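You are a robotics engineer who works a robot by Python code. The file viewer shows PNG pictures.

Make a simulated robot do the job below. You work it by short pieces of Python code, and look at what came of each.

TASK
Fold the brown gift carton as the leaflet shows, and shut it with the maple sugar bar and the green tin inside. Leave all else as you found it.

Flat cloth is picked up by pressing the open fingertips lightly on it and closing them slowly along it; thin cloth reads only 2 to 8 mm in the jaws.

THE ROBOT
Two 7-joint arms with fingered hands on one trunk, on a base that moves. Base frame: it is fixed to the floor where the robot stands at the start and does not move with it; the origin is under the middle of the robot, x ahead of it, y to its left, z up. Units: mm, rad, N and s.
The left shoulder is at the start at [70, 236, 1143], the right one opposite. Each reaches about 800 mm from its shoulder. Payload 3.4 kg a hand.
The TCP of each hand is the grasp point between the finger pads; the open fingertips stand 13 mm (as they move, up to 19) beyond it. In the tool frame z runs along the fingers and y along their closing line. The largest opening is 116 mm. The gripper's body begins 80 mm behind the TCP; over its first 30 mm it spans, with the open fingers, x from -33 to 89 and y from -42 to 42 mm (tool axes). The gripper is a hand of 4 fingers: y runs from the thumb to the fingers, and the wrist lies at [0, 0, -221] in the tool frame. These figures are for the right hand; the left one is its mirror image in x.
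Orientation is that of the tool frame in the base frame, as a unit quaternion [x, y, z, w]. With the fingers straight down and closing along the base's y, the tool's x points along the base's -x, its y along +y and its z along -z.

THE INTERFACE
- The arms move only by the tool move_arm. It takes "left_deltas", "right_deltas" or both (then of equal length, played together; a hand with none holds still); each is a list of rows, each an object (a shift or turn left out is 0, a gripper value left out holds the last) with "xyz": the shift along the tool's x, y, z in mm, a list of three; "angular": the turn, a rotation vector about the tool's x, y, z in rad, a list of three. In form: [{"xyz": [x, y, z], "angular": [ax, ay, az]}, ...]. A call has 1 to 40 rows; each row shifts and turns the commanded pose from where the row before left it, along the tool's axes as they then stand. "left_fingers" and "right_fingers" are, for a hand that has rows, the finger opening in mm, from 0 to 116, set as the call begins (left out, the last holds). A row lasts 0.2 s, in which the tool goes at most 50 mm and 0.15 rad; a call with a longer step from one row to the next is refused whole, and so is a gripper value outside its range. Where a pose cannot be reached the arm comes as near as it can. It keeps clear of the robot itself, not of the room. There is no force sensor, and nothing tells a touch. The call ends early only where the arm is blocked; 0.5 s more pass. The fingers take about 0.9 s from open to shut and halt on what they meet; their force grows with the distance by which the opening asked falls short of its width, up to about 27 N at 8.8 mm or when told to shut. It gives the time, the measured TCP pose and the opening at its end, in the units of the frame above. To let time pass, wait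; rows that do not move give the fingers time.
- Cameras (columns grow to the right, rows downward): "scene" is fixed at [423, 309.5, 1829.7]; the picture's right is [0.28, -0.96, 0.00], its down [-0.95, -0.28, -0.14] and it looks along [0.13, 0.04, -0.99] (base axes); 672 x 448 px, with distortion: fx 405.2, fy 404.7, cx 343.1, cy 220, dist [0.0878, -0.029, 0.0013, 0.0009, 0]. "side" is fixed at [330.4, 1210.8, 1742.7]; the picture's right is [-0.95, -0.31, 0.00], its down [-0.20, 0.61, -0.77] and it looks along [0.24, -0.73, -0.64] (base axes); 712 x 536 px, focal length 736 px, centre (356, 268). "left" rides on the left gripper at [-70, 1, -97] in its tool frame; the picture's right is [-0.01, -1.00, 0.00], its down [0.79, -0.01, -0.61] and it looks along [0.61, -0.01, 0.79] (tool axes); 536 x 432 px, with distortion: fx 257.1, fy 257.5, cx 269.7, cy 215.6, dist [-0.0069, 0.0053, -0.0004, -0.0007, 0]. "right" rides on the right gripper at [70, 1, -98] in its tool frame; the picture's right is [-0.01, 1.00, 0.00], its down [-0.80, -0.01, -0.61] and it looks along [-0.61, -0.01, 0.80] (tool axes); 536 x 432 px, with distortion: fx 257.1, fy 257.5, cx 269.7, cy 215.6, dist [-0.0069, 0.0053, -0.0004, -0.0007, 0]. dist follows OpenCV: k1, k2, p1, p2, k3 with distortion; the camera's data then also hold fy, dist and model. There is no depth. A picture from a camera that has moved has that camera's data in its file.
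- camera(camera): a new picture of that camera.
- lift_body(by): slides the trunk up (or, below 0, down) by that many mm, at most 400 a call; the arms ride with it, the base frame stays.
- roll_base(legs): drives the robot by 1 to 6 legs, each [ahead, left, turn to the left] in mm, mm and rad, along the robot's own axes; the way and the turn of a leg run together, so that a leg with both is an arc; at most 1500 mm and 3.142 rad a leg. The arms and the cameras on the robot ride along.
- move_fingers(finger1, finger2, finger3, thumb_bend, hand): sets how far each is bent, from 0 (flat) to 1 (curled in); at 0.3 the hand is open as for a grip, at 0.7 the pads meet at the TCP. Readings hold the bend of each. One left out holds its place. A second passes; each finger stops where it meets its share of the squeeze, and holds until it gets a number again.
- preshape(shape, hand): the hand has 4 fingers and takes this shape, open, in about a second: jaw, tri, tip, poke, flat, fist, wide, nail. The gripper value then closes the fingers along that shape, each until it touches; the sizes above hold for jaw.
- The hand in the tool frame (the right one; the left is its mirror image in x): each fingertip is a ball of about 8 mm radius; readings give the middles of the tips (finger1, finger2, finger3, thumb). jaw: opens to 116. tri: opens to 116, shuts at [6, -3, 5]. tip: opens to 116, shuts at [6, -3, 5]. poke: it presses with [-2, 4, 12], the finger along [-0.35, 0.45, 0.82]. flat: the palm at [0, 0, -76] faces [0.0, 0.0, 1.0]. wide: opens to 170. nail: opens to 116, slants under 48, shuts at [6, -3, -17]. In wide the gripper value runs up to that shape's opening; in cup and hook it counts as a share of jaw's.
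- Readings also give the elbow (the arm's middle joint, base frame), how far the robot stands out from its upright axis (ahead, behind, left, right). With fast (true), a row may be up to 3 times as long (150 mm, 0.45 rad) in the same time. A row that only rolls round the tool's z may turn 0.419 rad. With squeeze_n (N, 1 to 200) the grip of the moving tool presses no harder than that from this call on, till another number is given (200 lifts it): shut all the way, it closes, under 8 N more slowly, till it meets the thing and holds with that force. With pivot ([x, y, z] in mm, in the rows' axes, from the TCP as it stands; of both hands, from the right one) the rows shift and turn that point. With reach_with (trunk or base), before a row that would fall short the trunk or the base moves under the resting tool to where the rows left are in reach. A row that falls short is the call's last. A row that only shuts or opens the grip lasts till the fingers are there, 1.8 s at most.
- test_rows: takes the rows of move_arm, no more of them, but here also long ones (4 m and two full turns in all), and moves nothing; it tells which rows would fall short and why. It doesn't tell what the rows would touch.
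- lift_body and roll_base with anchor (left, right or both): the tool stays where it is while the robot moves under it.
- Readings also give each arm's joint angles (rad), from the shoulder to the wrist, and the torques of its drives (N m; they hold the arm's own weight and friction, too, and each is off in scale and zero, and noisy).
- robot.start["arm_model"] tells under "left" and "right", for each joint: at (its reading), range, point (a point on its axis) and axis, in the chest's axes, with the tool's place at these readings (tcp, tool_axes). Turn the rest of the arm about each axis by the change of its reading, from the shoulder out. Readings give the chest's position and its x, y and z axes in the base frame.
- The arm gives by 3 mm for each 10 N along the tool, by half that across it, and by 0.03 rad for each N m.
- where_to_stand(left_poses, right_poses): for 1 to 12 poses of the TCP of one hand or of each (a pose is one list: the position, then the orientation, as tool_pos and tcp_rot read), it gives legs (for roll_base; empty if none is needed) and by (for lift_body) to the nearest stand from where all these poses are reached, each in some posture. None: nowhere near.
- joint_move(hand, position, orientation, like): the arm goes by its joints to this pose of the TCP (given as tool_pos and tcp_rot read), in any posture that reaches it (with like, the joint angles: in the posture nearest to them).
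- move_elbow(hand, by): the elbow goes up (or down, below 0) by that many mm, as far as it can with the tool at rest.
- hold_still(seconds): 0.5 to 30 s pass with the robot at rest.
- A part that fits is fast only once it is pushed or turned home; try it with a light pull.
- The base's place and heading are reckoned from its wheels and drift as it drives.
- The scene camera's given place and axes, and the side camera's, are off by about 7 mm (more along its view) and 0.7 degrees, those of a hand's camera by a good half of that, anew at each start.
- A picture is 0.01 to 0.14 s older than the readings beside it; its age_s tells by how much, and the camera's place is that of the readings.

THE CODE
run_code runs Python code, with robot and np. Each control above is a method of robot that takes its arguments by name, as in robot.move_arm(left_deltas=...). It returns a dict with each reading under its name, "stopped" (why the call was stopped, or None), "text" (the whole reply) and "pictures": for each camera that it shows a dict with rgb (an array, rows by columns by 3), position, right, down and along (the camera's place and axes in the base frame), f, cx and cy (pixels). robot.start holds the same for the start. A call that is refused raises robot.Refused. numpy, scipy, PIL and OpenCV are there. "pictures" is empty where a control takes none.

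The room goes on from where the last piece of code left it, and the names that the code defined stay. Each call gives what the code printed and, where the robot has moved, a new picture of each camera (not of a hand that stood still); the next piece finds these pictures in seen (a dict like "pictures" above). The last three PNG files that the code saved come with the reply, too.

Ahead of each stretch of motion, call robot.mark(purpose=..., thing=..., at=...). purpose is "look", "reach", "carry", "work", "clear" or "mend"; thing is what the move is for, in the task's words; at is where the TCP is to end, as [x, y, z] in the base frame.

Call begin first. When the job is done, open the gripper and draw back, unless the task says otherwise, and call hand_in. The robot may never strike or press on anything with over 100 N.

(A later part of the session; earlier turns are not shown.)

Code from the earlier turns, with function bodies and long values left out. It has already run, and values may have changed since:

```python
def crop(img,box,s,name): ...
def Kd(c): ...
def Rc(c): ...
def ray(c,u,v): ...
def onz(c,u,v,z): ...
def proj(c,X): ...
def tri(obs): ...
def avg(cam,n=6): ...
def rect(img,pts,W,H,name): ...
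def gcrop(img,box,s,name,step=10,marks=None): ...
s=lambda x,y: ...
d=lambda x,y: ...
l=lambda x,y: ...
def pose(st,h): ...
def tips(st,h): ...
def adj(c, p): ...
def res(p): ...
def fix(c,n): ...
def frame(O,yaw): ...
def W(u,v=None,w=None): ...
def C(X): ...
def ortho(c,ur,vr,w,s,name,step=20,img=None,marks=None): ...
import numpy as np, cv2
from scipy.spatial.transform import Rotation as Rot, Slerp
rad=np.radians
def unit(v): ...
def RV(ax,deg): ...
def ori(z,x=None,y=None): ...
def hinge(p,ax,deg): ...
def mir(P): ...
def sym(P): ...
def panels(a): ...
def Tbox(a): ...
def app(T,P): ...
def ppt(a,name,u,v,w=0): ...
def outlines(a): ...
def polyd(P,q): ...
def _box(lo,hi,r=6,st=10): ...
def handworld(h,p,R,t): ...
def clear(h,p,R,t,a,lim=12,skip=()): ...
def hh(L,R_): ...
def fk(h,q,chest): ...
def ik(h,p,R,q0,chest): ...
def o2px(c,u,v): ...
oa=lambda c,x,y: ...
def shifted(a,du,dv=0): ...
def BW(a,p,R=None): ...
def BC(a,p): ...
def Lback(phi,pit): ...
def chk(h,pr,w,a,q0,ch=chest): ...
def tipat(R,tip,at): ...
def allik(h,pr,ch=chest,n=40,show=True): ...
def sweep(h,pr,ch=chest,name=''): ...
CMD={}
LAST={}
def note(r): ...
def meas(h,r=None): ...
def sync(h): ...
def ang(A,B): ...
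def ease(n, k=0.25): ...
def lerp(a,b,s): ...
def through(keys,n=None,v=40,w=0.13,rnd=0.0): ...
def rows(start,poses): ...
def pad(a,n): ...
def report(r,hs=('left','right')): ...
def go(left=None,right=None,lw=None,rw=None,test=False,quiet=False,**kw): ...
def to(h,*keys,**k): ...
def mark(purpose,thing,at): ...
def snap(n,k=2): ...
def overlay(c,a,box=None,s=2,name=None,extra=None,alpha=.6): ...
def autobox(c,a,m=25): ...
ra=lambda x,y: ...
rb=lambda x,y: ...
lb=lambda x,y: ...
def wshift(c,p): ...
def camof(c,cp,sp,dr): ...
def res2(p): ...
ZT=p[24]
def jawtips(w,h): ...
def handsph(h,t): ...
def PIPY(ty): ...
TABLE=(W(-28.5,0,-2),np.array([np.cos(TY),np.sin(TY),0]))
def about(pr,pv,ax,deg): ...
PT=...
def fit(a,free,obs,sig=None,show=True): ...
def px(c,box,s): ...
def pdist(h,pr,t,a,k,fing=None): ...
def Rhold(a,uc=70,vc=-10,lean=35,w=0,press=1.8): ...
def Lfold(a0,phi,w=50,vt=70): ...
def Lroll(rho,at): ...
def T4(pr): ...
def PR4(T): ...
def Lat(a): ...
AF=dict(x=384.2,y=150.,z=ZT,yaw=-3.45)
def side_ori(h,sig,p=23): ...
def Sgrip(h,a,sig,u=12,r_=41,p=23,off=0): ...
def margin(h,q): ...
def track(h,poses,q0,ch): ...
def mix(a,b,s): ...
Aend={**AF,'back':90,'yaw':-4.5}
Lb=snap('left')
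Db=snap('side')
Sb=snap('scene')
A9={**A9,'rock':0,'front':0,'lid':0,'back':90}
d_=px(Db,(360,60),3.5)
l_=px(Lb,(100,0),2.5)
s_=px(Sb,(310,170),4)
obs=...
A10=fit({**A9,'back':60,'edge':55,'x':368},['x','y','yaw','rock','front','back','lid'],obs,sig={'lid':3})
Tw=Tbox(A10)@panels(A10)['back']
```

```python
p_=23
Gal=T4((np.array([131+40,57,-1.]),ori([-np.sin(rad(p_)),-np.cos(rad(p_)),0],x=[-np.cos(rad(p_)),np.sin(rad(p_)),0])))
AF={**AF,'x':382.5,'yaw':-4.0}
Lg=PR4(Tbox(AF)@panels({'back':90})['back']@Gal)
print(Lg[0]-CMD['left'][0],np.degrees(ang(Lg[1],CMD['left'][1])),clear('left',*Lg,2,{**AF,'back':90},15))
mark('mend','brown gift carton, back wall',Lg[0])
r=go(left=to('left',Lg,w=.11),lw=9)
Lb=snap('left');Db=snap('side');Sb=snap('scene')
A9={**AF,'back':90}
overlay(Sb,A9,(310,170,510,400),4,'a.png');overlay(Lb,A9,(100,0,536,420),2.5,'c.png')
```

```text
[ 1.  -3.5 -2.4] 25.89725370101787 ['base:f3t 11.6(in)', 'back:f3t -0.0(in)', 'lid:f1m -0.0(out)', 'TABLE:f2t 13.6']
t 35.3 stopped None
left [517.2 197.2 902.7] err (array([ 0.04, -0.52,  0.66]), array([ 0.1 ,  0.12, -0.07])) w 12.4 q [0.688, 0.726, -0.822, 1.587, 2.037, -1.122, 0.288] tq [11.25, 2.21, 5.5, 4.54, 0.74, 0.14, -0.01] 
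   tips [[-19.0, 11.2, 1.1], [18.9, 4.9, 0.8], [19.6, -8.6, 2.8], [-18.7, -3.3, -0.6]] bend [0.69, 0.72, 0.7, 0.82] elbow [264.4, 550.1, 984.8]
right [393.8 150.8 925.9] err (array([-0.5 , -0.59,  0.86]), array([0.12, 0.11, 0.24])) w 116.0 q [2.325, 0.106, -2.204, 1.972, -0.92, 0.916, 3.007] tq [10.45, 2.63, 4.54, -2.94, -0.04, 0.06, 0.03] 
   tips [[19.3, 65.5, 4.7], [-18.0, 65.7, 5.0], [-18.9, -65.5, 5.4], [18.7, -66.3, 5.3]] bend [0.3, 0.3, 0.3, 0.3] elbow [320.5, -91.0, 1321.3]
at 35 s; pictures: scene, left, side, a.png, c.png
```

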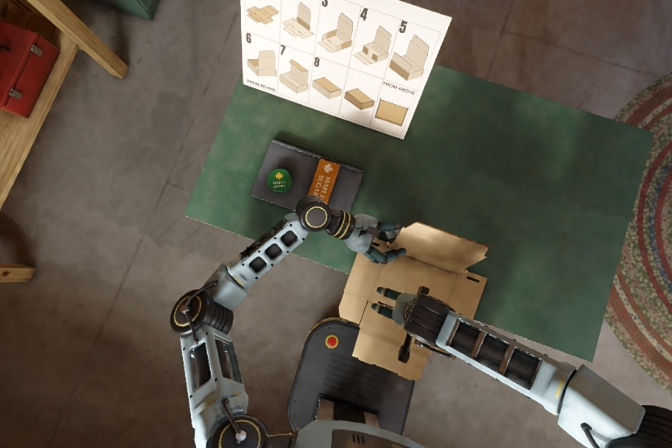

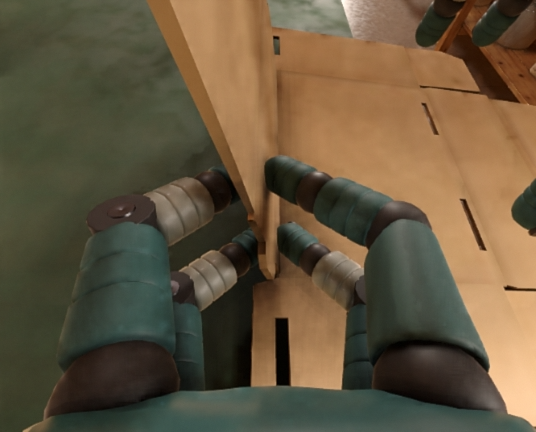

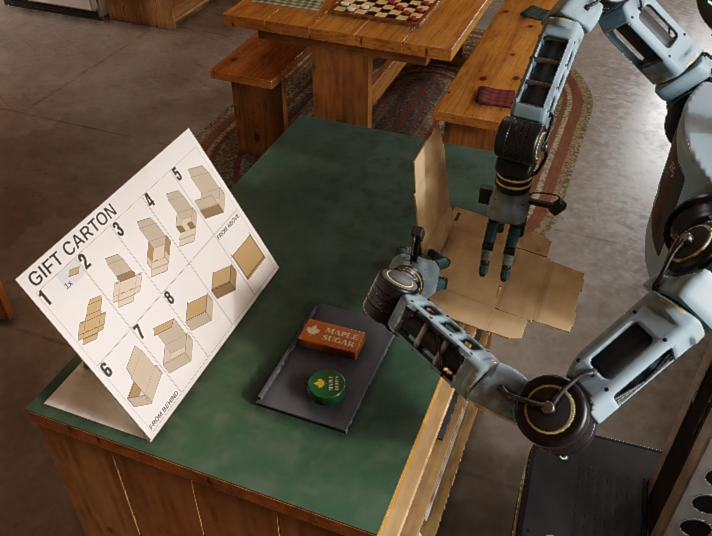

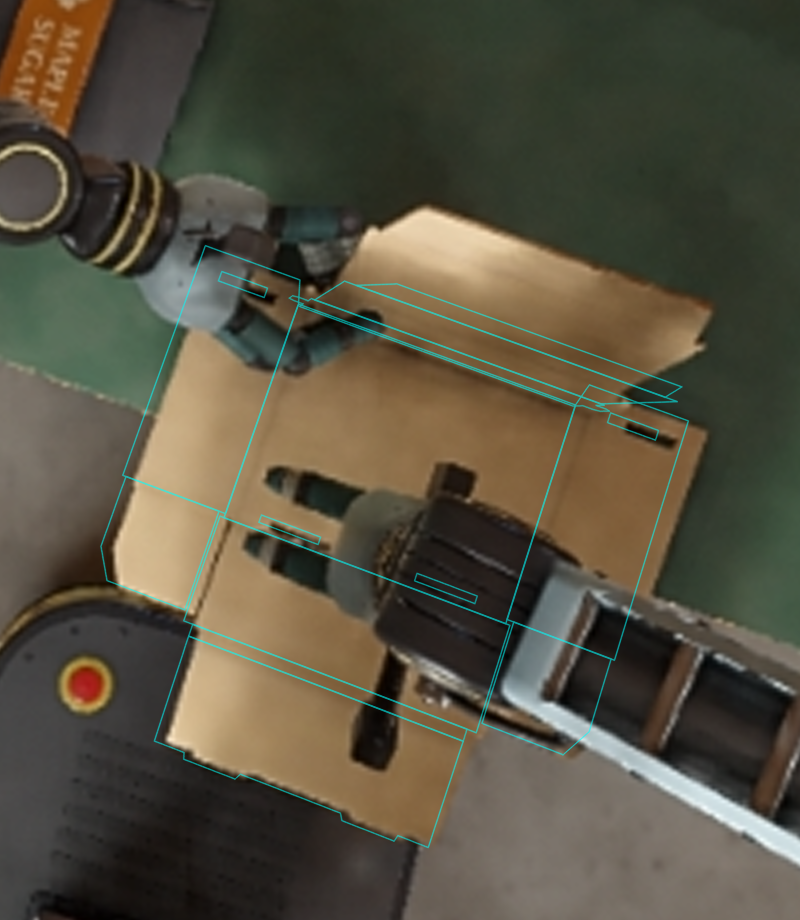

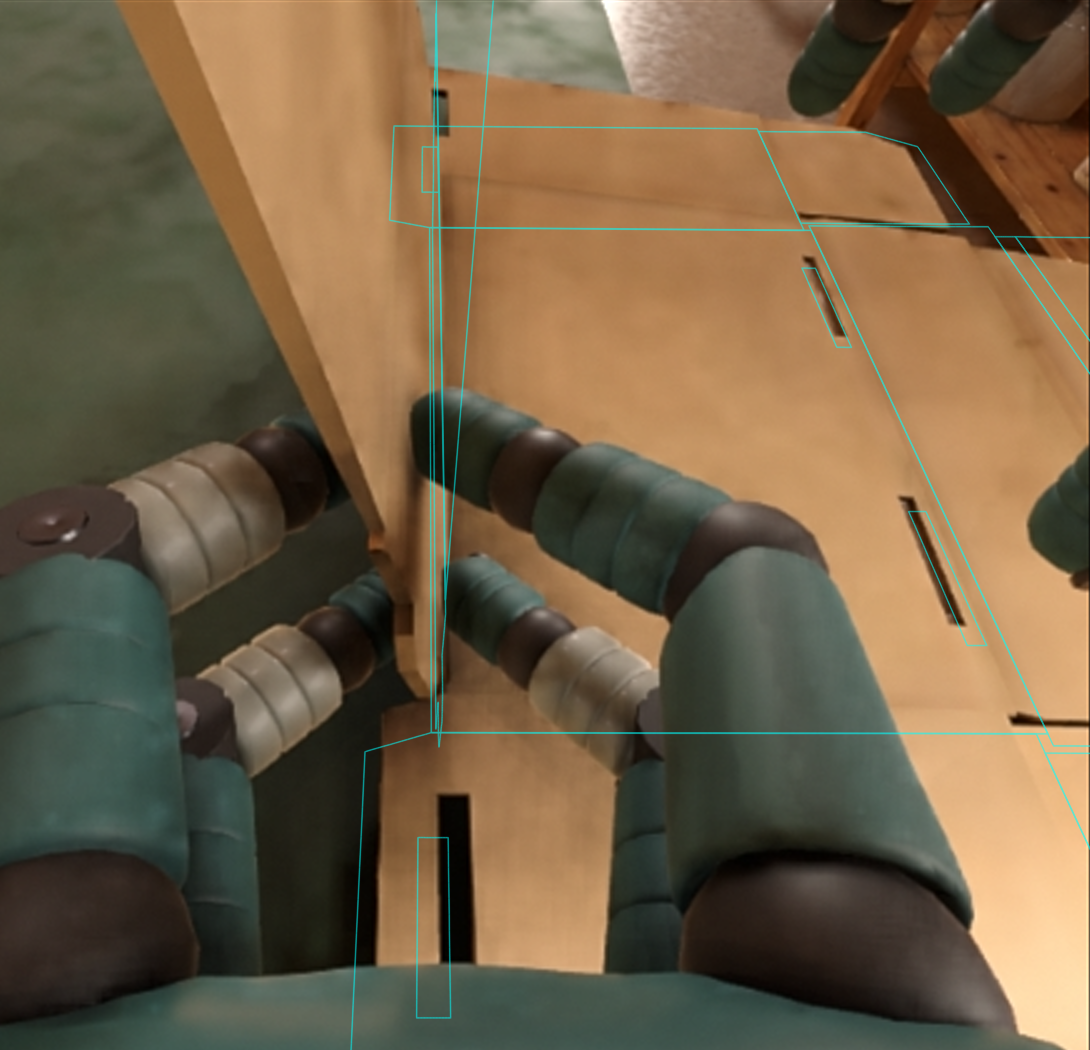

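```python
mark('work','brown gift carton, back wall',CMD['left'][0])
r=go(left=[CMD['left']],lw=0)
Lb=snap('left');Db=snap('side');Sb=snap('scene');Rb=snap('right')
overlay(Sb,None,(310,170,510,400),4,'a.png');overlay(Lb,None,(100,0,536,420),2.5,'c.png');overlay(Db,None,(360,60,640,350),3.5,'b.png')
```

```text
t 35.9 stopped None
left [517.2 197.1 902.7] err (array([ 0.04, -0.62,  0.66]), array([ 0.32,  0.03, -0.2 ])) w 12.1 q [0.688, 0.726, -0.822, 1.587, 2.035, -1.122, 0.288] tq [11.94, 2.36, 5.53, 4.56, 0.7, 0.09, 0.05] 
   tips [[-19.0, 11.2, 1.1], [18.9, 4.9, 0.8], [18.7, -8.4, 2.2], [-19.0, -2.8, -0.5]] bend [0.7, 0.73, 0.71, 0.83] elbow [264.4, 550.1, 984.8]
right [393.8 150.7 925.8] err (array([-0.5 , -0.69,  0.76]), array([0.12, 0.11, 0.24])) w 116.0 q [2.325, 0.106, -2.204, 1.972, -0.92, 0.916, 3.007] tq [10.78, 2.72, 4.58, -3.02, -0.06, 0.08, 0.02] 
   tips [[19.3, 65.5, 4.7], [-18.0, 65.7, 5.0], [-18.9, -65.5, 5.4], [18.7, -66.3, 5.3]] bend [0.3, 0.3, 0.3, 0.3] elbow [320.5, -91.0, 1321.3]
at 36 s; pictures: scene, side, a.png, c.png, b.png
```

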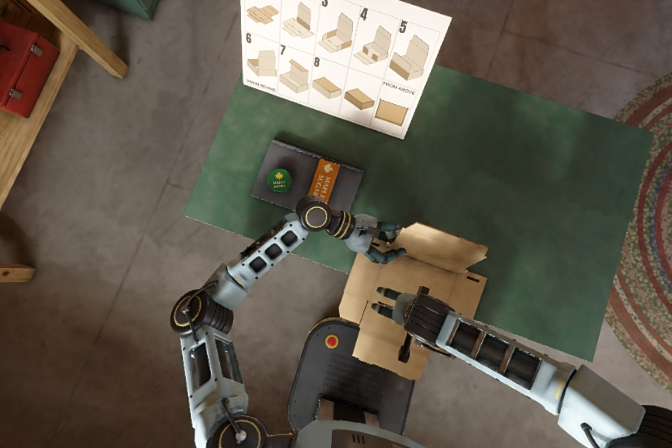

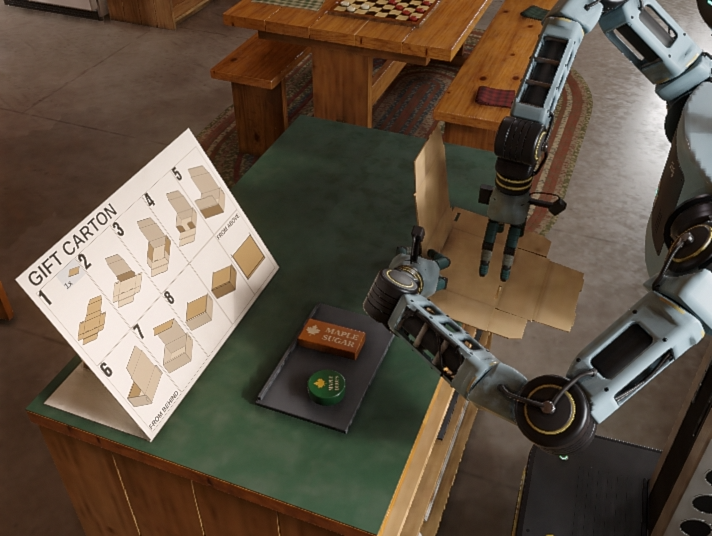

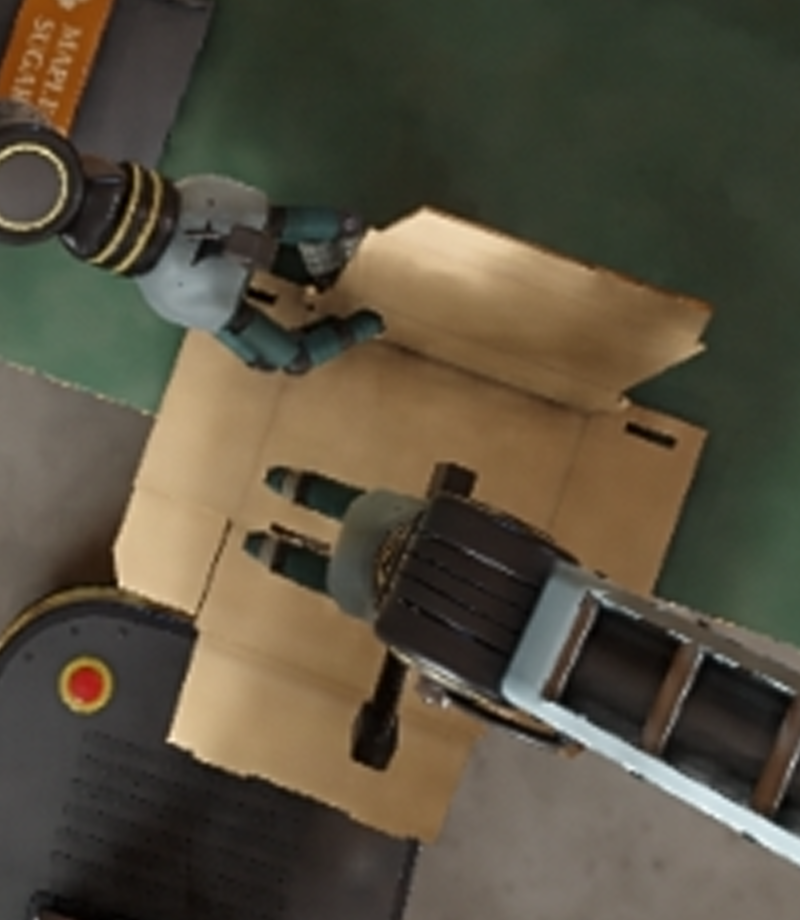

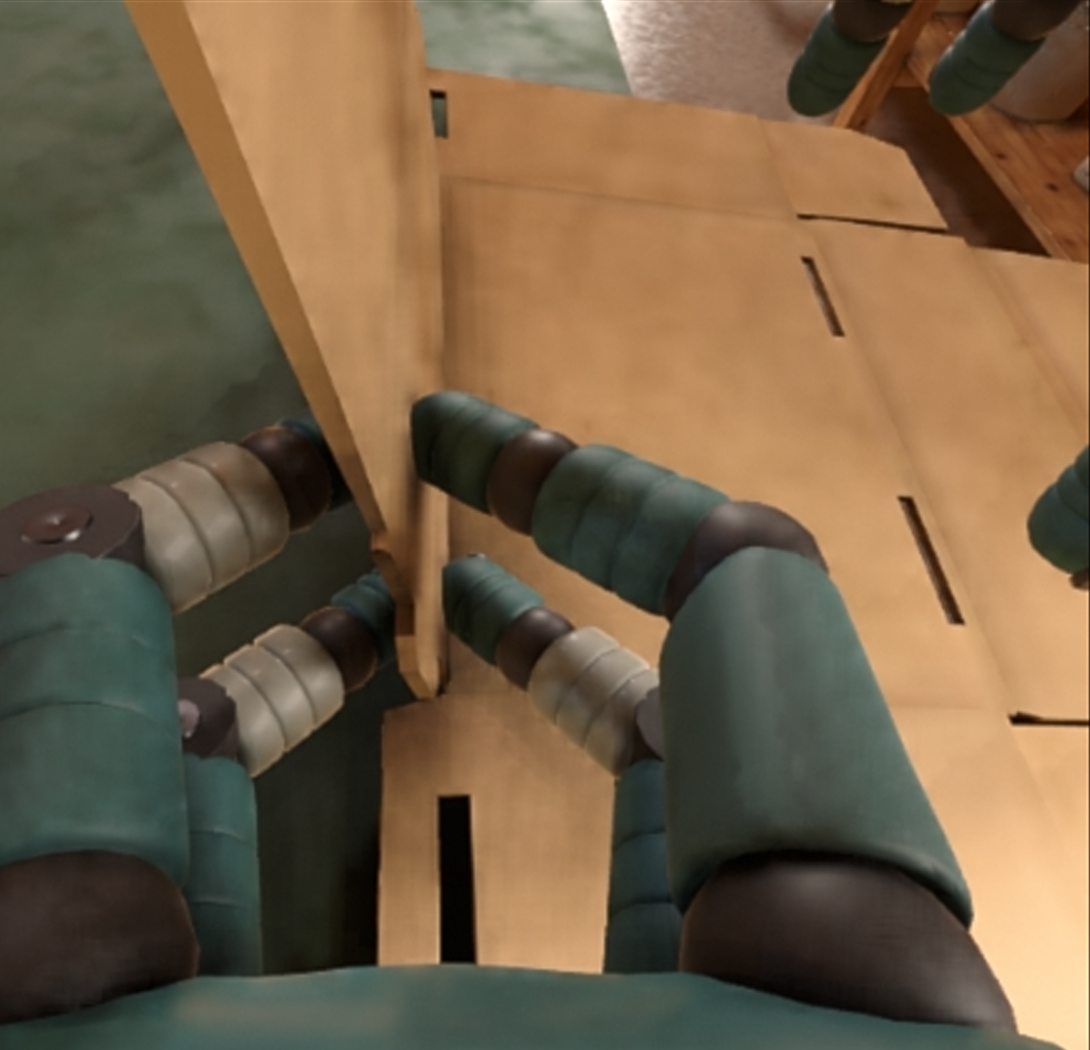

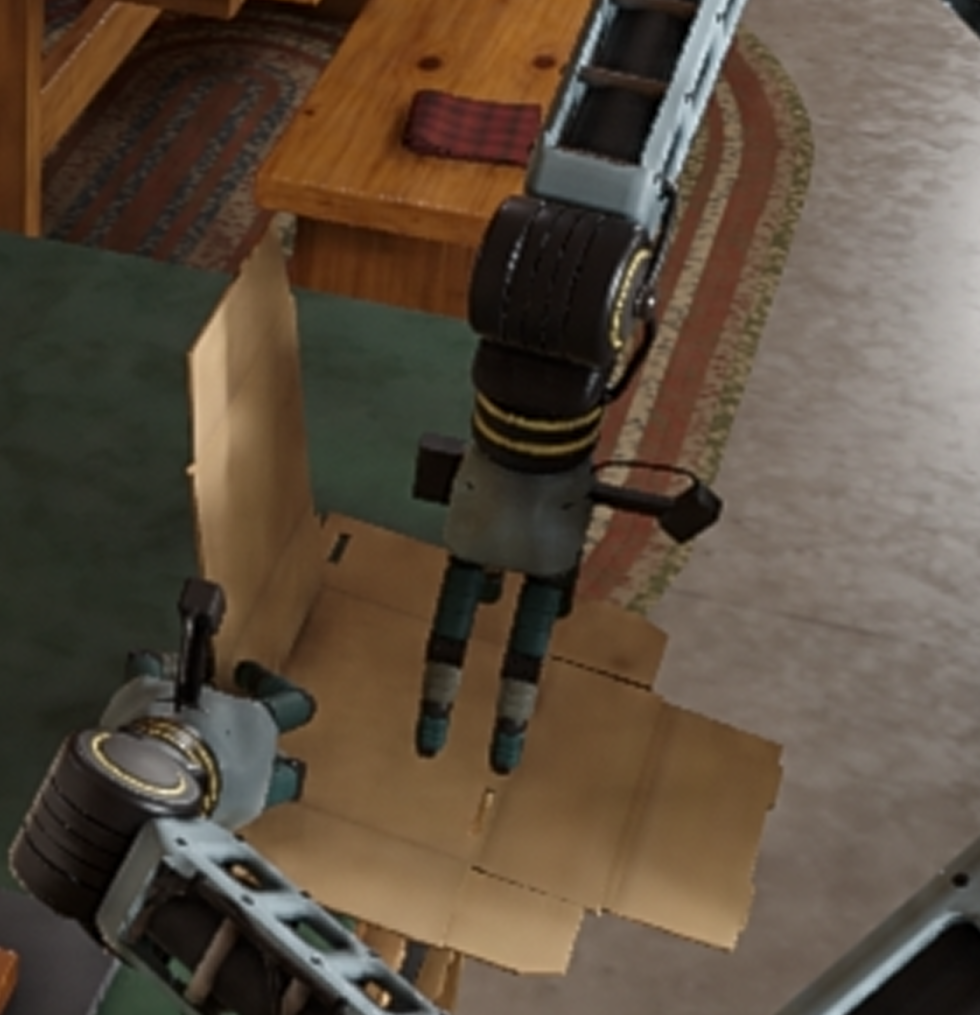

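```python
def Tbox(a):
    T=np.eye(4);T[:3,:3]=Rot.from_euler('z',a['yaw'],degrees=True).as_matrix();T[:3,3]=[a['x'],a['y'],a['z']]
    if a.get('rock',0): T=T@hinge((a.get('edge',0),0,-2),(0,-1,0),a['rock'])
    if a.get('roll',0): T=T@hinge((0,a.get('vedge',86),-2),(-1,0,0),a['roll'])
    return T
d_=px(Db,(360,60),3.5);l_=px(Lb,(100,0),2.5);s_=px(Sb,(310,170),4)
obs=[d_('tuckL',189,353),d_('lidL',187,470),d_('ssR',341,548),d_('sRb',331,513),d_('slotL',484,813),d_('inL',734,949),d_('inR',781,745),d_('eL',565,974),d_('FL',471,868),
 s_('tuckL',425,204),s_('tuckR',713,307),s_('lidL',369,227),s_('lidR',706,347),s_('sRb',707,432),s_('ssR',651,435),s_('inL',167,741),s_('inR',437,842),s_('eL',118,582),s_('FL',230,520),
 l_(('sL',130.7,106.5),455,795),l_('slotR',823,296),l_('slotL',931,560),l_('FL',1011,717),l_('FR',799,214),l_('backL',378,553),l_('sLb0',384,712),l_('eR0',946,228),l_(('base',131,-86),442,177),l_(('back',194,85,-1),378,553)]
A11=fit({**A9,'back':75,'edge':42,'rock':5},['x','y','z','yaw','rock','roll','front','back','lid'],obs,sig={'lid':3,'z':2})
overlay(Lb,A11,None,2,'a.png')
Tw=Tbox(A11)@panels(A11)['back'];print(app(np.linalg.inv(Tw),tips(LAST,'left')));print(BC(A11,TABLE[0]))
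print(clear('left',*meas('left'),np.array(LAST['left_fingertips']),A11))
for k in ('sLb','sRb','BL','BR'): print(k,ppt(A11,*PT[k])[2]-ZT)
```

```text
{'x': '379.7+-0.5', 'y': '142.1+-0.7', 'z': '862.3+-0.9', 'yaw': '-3.6+-0.1', 'rock': '6.8+-0.2', 'roll': '1.8+-0.1', 'front': '-0.7+-0.7', 'back': '72.5+-0.4', 'lid': '1.9+-0.5'} cam shifts [ 0.1 -0.2  0.2  0.   0.1 -0.1 -0.5  0.3 -0.9]
[('tuckL', [-0.2, -0.1]), ('lidL', [0.5, 0.5]), ('ssR', [-0.5, 0.0]), ('sRb', [-0.6, -0.4]), ('slotL', [-0.3, -0.1]), ('inL', [0.0, 0.6]), ('inR', [1.1, -0.1]), ('eL', [-0.0, 0.5]), ('FL', [0.4, 0.0]), ('tuckL', [-0.2, 0.5]), ('tuckR', [0.2, -0.2]), ('lidL', [-0.4, -0.2]), ('lidR', [0.0, -0.6]), ('sRb', [0.5, -0.6]), ('ssR', [-0.0, 0.2]), ('inL', [0.1, -0.2]), ('inR', [-0.4, 0.8]), ('eL', [0.4, 0.9]), ('FL', [0.3, 0.1]), (('sL', 130.7, 106.5), [-0.1, 0.1]), ('slotR', [-0.2, -0.2]), ('slotL', [-0.4, -1.3]), ('FL', [1.1, 0.2]), ('FR', [0.7, 0.9]), ('backL', [0.9, -0.0]), ('sLb0', [-0.3, -1.8]), ('eR0', [0.3, 1.2]), (('base', 131, -86), [-0.8, 0.1]), (('back', 194, 85, -1), [-0.7, 0.1])]
[[179.9  53.5  -6.6]
 [145.1  69.9  -6.9]
 [142.2  68.6   6.1]
 [177.9  55.    7.2]]
[41.9 18.1 -3.3]
['base:f3t 3.8(in)', 'back:f1m -4.9(out)', 'lid:f1m -2.7(out)', 'sL:f2d 9.3(in)']
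sLb 9.404678575831213
sRb 18.626762598640084
BL 9.82809690890656
BR 15.072388689877243
at 36 s; pictures: a.png
```

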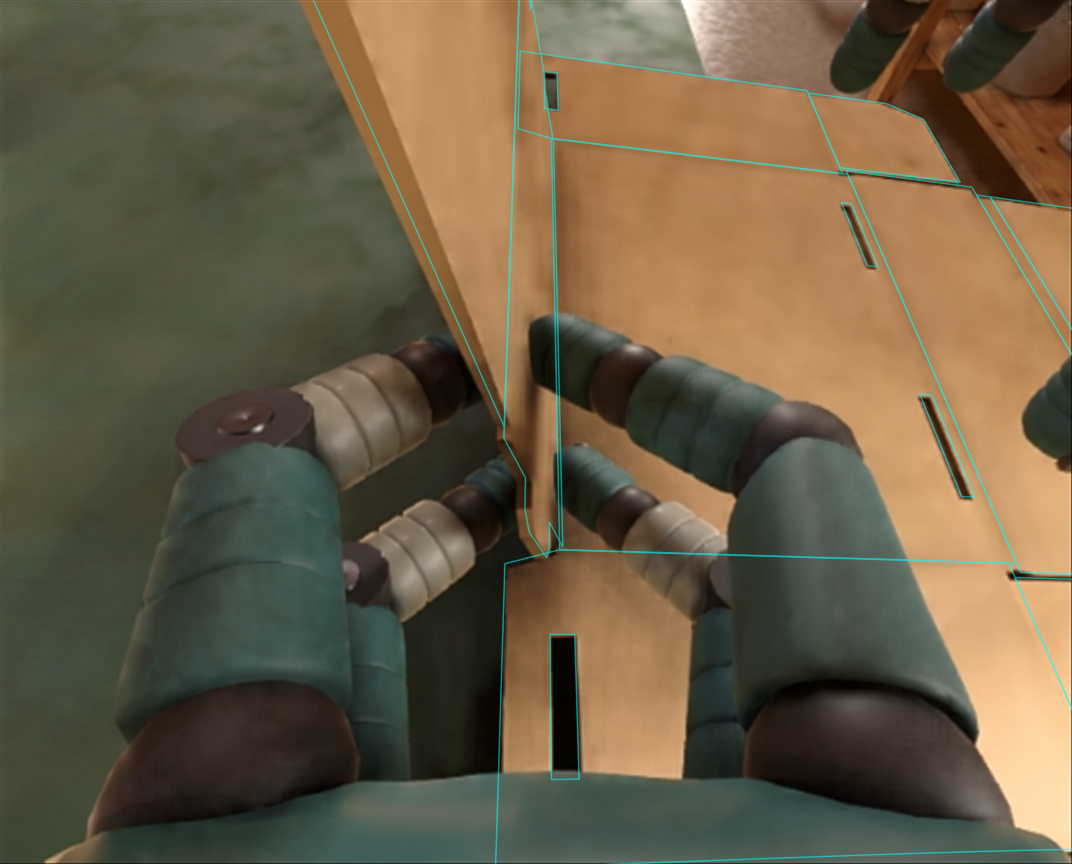

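```python
GL=np.linalg.inv(Tw)@T4(CMD['left']);tL=np.array(LAST['left_fingertips'])
def Sori(h,sig,eps,p=20):
    s=-1 if h=='right' else 1
    er=np.array([0,s*np.cos(rad(sig)),np.sin(rad(sig))]);eu=np.array([1.,0,0]);n=np.array([0,-s*np.sin(rad(sig)),np.cos(rad(sig))])
    zi=-np.cos(rad(p))*er+np.sin(rad(p))*eu;c=-np.cos(rad(p))*eu-np.sin(rad(p))*er
    return ori(np.cos(rad(eps))*zi+np.sin(rad(eps))*n,x=c if h=='right' else -c)
AG={**AF,'x':381.,'y':146.,'yaw':-3.6}
tr=jawtips(50,'right')
Ro=Sori('right',0,-23);print(Ro@tr.T)
pr_=tipat(Ro,tr[2],[109,-137,10.5]);Rin=BW(AG,pr_,Ro);Rpre=BW(AG,pr_+[-8,-48,4],Ro)
A12={**A11,'roll':7,'vedge':120,'back':76,'rock':5.5}
print([round(ppt(A12,'sR',u,-150,-2)[2]-ZT,1) for u in (60,75,110,145)],ppt(A12,'sL',145,150,-2)[2]-ZT)
L12=Lat(A12);print(L12[0]-CMD['left'][0],clear('left',*L12,tL,A12,15,skip=('back','lid')))
print(clear('right',*Rpre,50,A12,20),clear('right',*Rin,50,A12,20))
R0_=CMD['right']
k1=(BW(AG,[30,-90,100]),lerp(R0_,Rpre,.35)[1]);k2=(BW(AG,[70,-195,85]),lerp(R0_,Rpre,.85)[1])
PR=to('right',k1,k2,Rpre,v=36,rnd=1)
for i,R_ in enumerate(PR): print(i,BC(AG,R_[0]).round(),clear('right',*R_,max(50,116-25*i),A12,15))
PL=[CMD['left']]*(len(PR)-6)+to('left',L12,n=5)
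go(left=PL,right=PR+[Rin],test=True);
```

```text
[[-11.9  23.8  15.  -20.7]
 [ 22.9   9.9 -14.3  -1.3]
 [ 28.4  28.4 -32.3 -32.3]]
[np.float64(31.7), np.float64(33.2), np.float64(36.5), np.float64(39.9)] 3.4961502226333323
[-1.3  3.3  4.1] ['base:f3t 2.9(in)', 'sL:f3d 8.7(in)', 'tray:bbox 22.0']
['sR:f4t 18.7(out)', 'TABLE:f3t 8.5'] ['back:f2t 16.4(in)', 'sR:f4m 4.7(out)', 'TABLE:f3t 4.5']
0 [14. -3. 65.] []
1 [ 18. -21.  73.] []
2 [ 23. -48.  83.] []
3 [ 28. -75.  93.] []
4 [  34. -100.   97.] []
5 [  42. -122.   95.] []
6 [  50. -143.   92.] []
7 [  58. -164.   89.] []
8 [  66. -182.   84.] []
9 [  76. -184.   70.] []
10 [  83. -176.   55.] []
11 [  86. -171.   47.] ['TABLE:f3t 8.5']
13 rows: every row is in reach
left fingertips at the last pose, as now bent (base frame): [[526.0, 193.0, 924.0], [522.0, 205.0, 888.0], [509.0, 205.0, 887.0], [512.0, 196.0, 925.0]]
right fingertips at the last pose, as now bent (base frame): [[461.0, 51.0, 965.0], [496.0, 37.0, 965.0], [475.0, -10.0, 843.0], [440.0, 5.0, 843.0]]
at 36 s; pictures: scene, side
```

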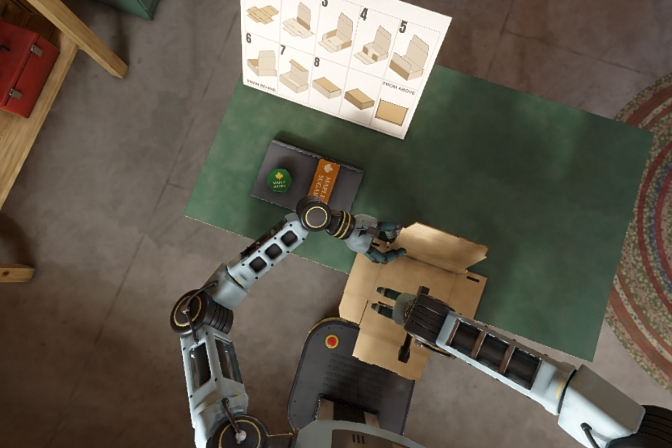

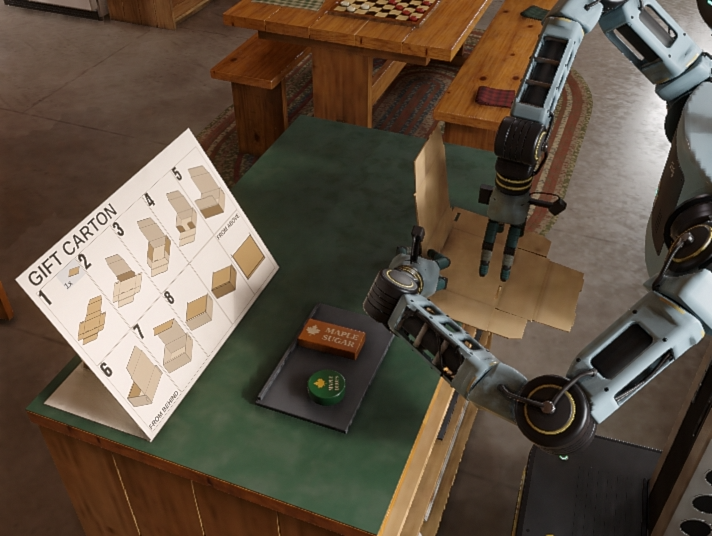

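```python
mark('reach','brown gift carton, right side wall',Rpre[0])
r=go(left=PL,right=PR,rw=50)
Lb=snap('left');Db=snap('side');Sb=snap('scene');Rb=snap('right')
overlay(Sb,A12,(310,170,560,400),4,'a.png');overlay(Rb,A12,None,2,'b.png');overlay(Lb,A12,None,2,'c.png')
```

```text
t 39.8 stopped None
left [516.1 200.  906.6] err (array([ 0.25, -0.99,  0.41]), array([ 0.18, -0.02,  0.17])) w 12.0 q [0.62, 0.723, -0.764, 1.576, 2.108, -1.121, 0.171] tq [10.43, 2.23, 5.2, 4.12, 0.74, -0.01, 0.0] 
   tips [[-19.0, 11.2, 1.1], [18.9, 4.9, 0.8], [18.7, -8.4, 2.2], [-19.0, -2.8, -0.5]] bend [0.7, 0.73, 0.71, 0.83] elbow [254.0, 552.6, 981.7]
right [455.1 -30.8 910.6] err (array([-0.99, -1.03,  0.73]), array([ 0.09, -0.  , -0.05])) w 49.9 q [2.065, 1.564, -2.58, 2.152, -0.346, 0.464, 1.41] tq [6.08, -4.23, 6.69, 2.37, 0.21, 0.22, 0.06] 
   tips [[18.9, 33.4, 3.7], [-18.7, 32.7, 5.2], [-19.6, -33.1, 3.6], [19.0, -32.6, 3.8]] bend [0.53, 0.53, 0.53, 0.53] elbow [137.2, -361.0, 1130.3]
at 40 s; pictures: scene, right, left, side, a.png, b.png, c.png
```

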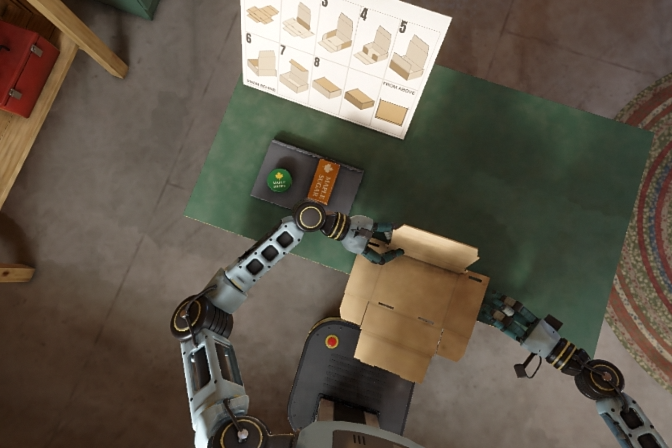

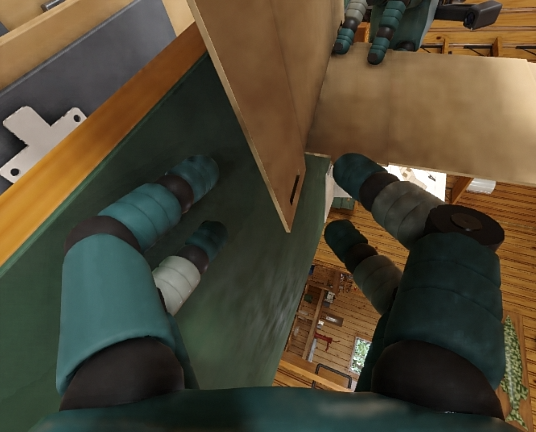

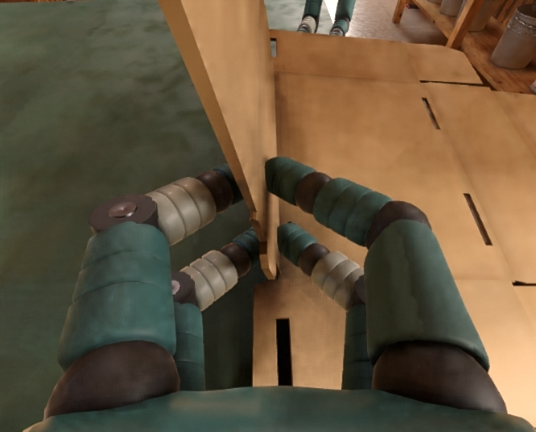

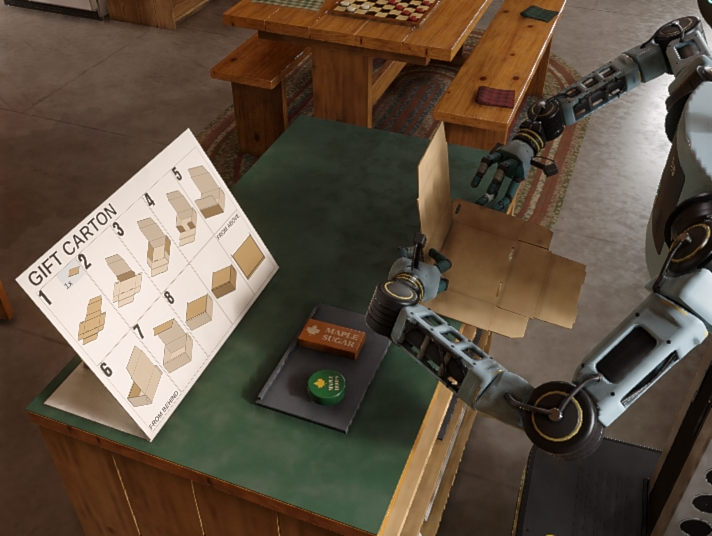

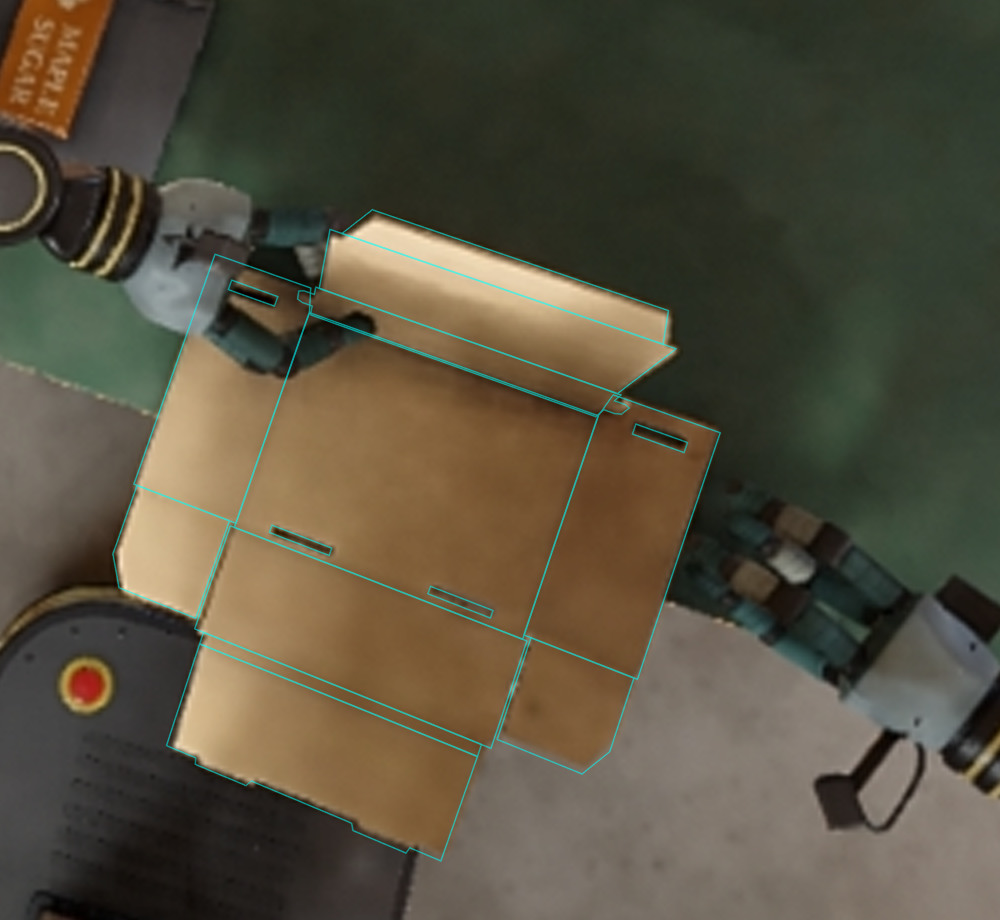

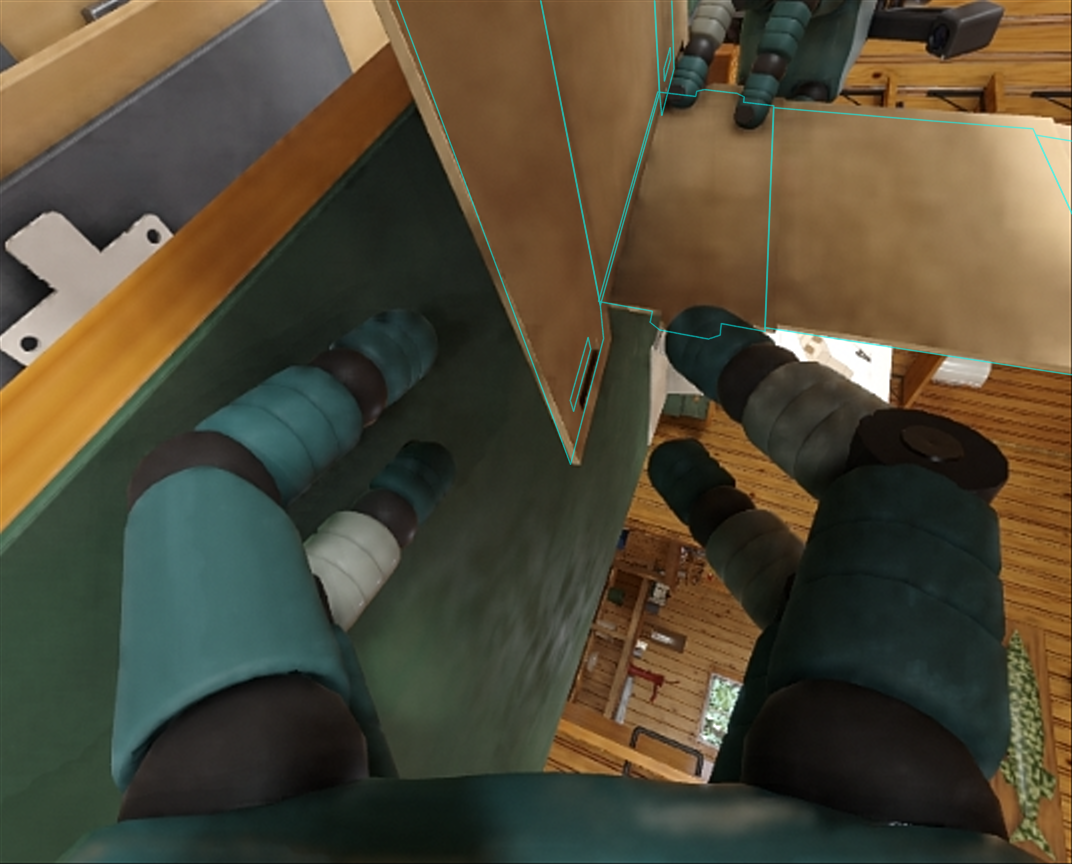

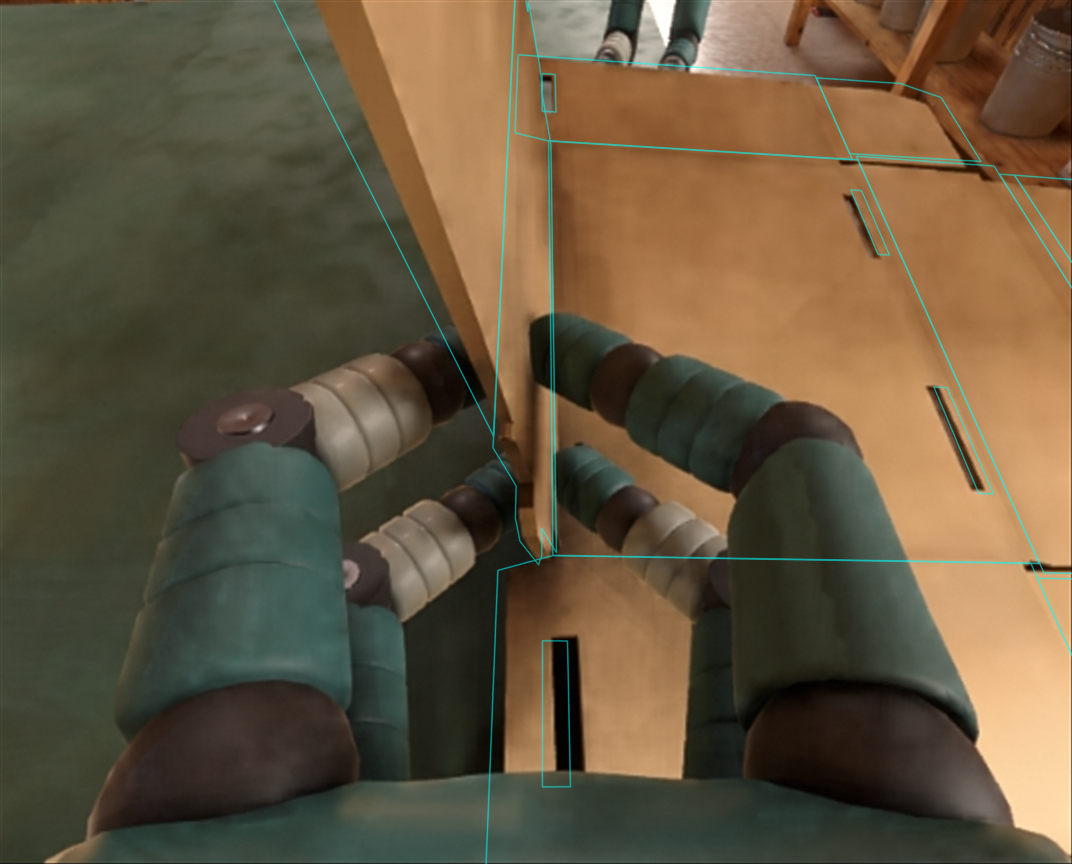

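```python
def Sfold(h,a0,sig,uf=109,w=50,rf=None,push=0,eps=None,p=20):
    k='sR' if h=='right' else 'sL';s=-1 if h=='right' else 1;a={**a0,k:sig}
    if eps is None: eps=np.interp(sig,[0,90],[-23,28])
    R=Sori(h,sig,eps,p);t=jawtips(w,h);T=panels(a)[k]
    if rf is None: rf=np.interp(sig,[25,90],[51,45])
    d=-10.
    for i in range(4):
        p_=tipat(R,t[2],app(T,[uf,s*(86+rf),d]));d+=pdist(h,BW(a0,p_,R),w,a,k,('f3','f4'))
    return BW(a0,tipat(R,t[2],app(T,[uf,s*(86+rf),d+push])),R)
B90={**AG,'back':90}
L90=Lat({**B90,'z':ZT-.5,'back':90.5})
print(clear('left',*L90,tL,B90,15,skip=('back','lid')))
sgs=(28,38,48,58,66,72)
KR=[Sfold('right',B90,sg) for sg in sgs]
for sg in sgs+(80,90):
    R_=Sfold('right',B90,sg);print(sg,BC(AG,R_[0]),clear('right',*R_,50,{**B90,'sR':sg,'lid':2},14),hh((*L90,tL),(*R_,50)))
PR=to('right',Rin,v=22);n1=len(PR)
PR+=through([Rin]+KR,v=12,w=.09)
PL=[CMD['left']]*n1+to('left',L90,n=6)
print(n1,len(PR))
go(left=PL,right=PR+[Sfold('right',B90,80),Sfold('right',B90,90)],test=True);
```

```text
['base:f3t 1.0(in)', 'sL:f3d 6.7(in)', 'TABLE:f3t 3.0']
28 [  90.9 -115.6   39.3] ['sR:f4m 0.0(out)', 'TABLE:f4t 0.5'] (135.1, 'f4t', 'f1t')
38 [  89.7 -108.7   46.6] ['lid:f2t 12.9(in)', 'sR:f4m 0.0(out)', 'TABLE:f4t 8.1'] (128.7, 'f4t', 'f1t')
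48 [  88.6 -101.5   51.4] ['sR:f3t 0.0(out)', 'TABLE:f4t 13.6'] (122.2, 'f4t', 'f1t')
58 [ 87.5 -94.   54.6] ['sR:f3t 0.0(out)'] (114.9, 'f4t', 'f2t')
66 [ 86.7 -87.7  56.2] ['sR:f3t 0.0(out)'] (107.3, 'f4t', 'f2t')
72 [ 86.1 -82.9  56.9] ['sR:f3t 0.0(out)'] (101.5, 'f4t', 'f2t')
80 [ 85.3 -76.3  57.1] ['sR:f3t 0.0(out)'] (93.6, 'f4t', 'f2t')
90 [ 84.3 -68.2  56.2] ['back:f3t 13.1(in)', 'sR:f3t 0.0(out)'] (83.7, 'f4t', 'f2t')
3 12
14 rows: every row is in reach
left fingertips at the last pose, as now bent (base frame): [[520.0, 192.0, 910.0], [522.0, 207.0, 875.0], [509.0, 207.0, 872.0], [506.0, 194.0, 908.0]]
right fingertips at the last pose, as now bent (base frame): [[440.0, 104.0, 924.0], [476.0, 102.0, 937.0], [482.0, 43.0, 908.0], [447.0, 45.0, 895.0]]
at 40 s; pictures: scene, side
```

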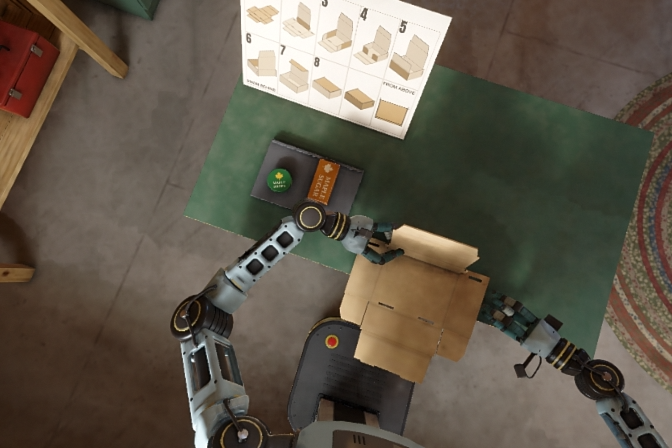

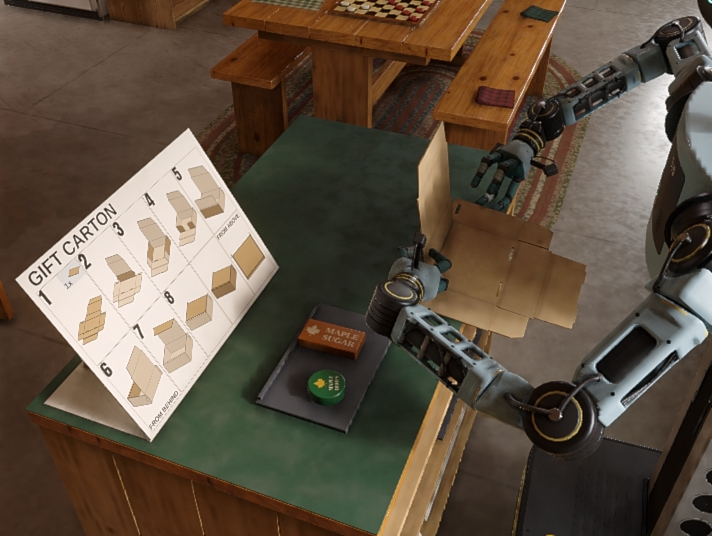

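```python
KR=[Sfold('right',B90,sg) for sg in (35,46,56,65,72)]
PR=to('right',Rin,v=22);n1=len(PR)
PR+=through([Rin]+KR,n=11)
PL=[CMD['left']]*n1+to('left',L90,n=6)
mark('work','brown gift carton, right side wall',PR[-1][0])
r=go(left=PL,right=PR)
Lb=snap('left');Db=snap('side');Sb=snap('scene');Rb=snap('right')
A13={**B90,'sR':72,'lid':2}
overlay(Sb,A13,(310,170,560,400),4,'a.png');overlay(Rb,A13,None,2,'b.png');overlay(Lb,A13,None,2,'c.png')
```

```text
t 43.3 stopped None
left [514.3 203.  891.5] err (array([1.  , 1.94, 0.27]), array([-0.46,  0.08, -0.1 ])) w 12.7 q [0.604, 0.782, -0.796, 1.677, 1.991, -1.012, 0.124] tq [10.61, 1.91, 4.04, 5.41, 0.45, -0.09, 0.07] 
   tips [[-19.0, 11.4, -0.1], [18.9, 4.9, 0.8], [18.7, -8.4, 2.2], [-19.6, -1.5, -0.7]] bend [0.7, 0.73, 0.71, 0.83] elbow [246.1, 565.0, 985.5]
right [461.1  56.5 920.7] err (array([-0.6 , -1.41,  0.73]), array([-0.17, -0.15,  0.13])) w 38.6 q [1.967, 1.114, -2.203, 2.36, -1.909, 0.574, 3.005] tq [9.35, -3.24, 8.8, 1.12, -0.22, -2.08, 0.03] 
   tips [[18.0, 23.6, 3.6], [-19.0, 23.2, 4.5], [-18.7, -29.8, 4.1], [18.3, -28.4, 4.8]] bend [0.6, 0.6, 0.55, 0.56] elbow [247.5, -320.3, 1181.7]
at 43 s; pictures: scene, right, left, side, a.png, b.png, c.png
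```

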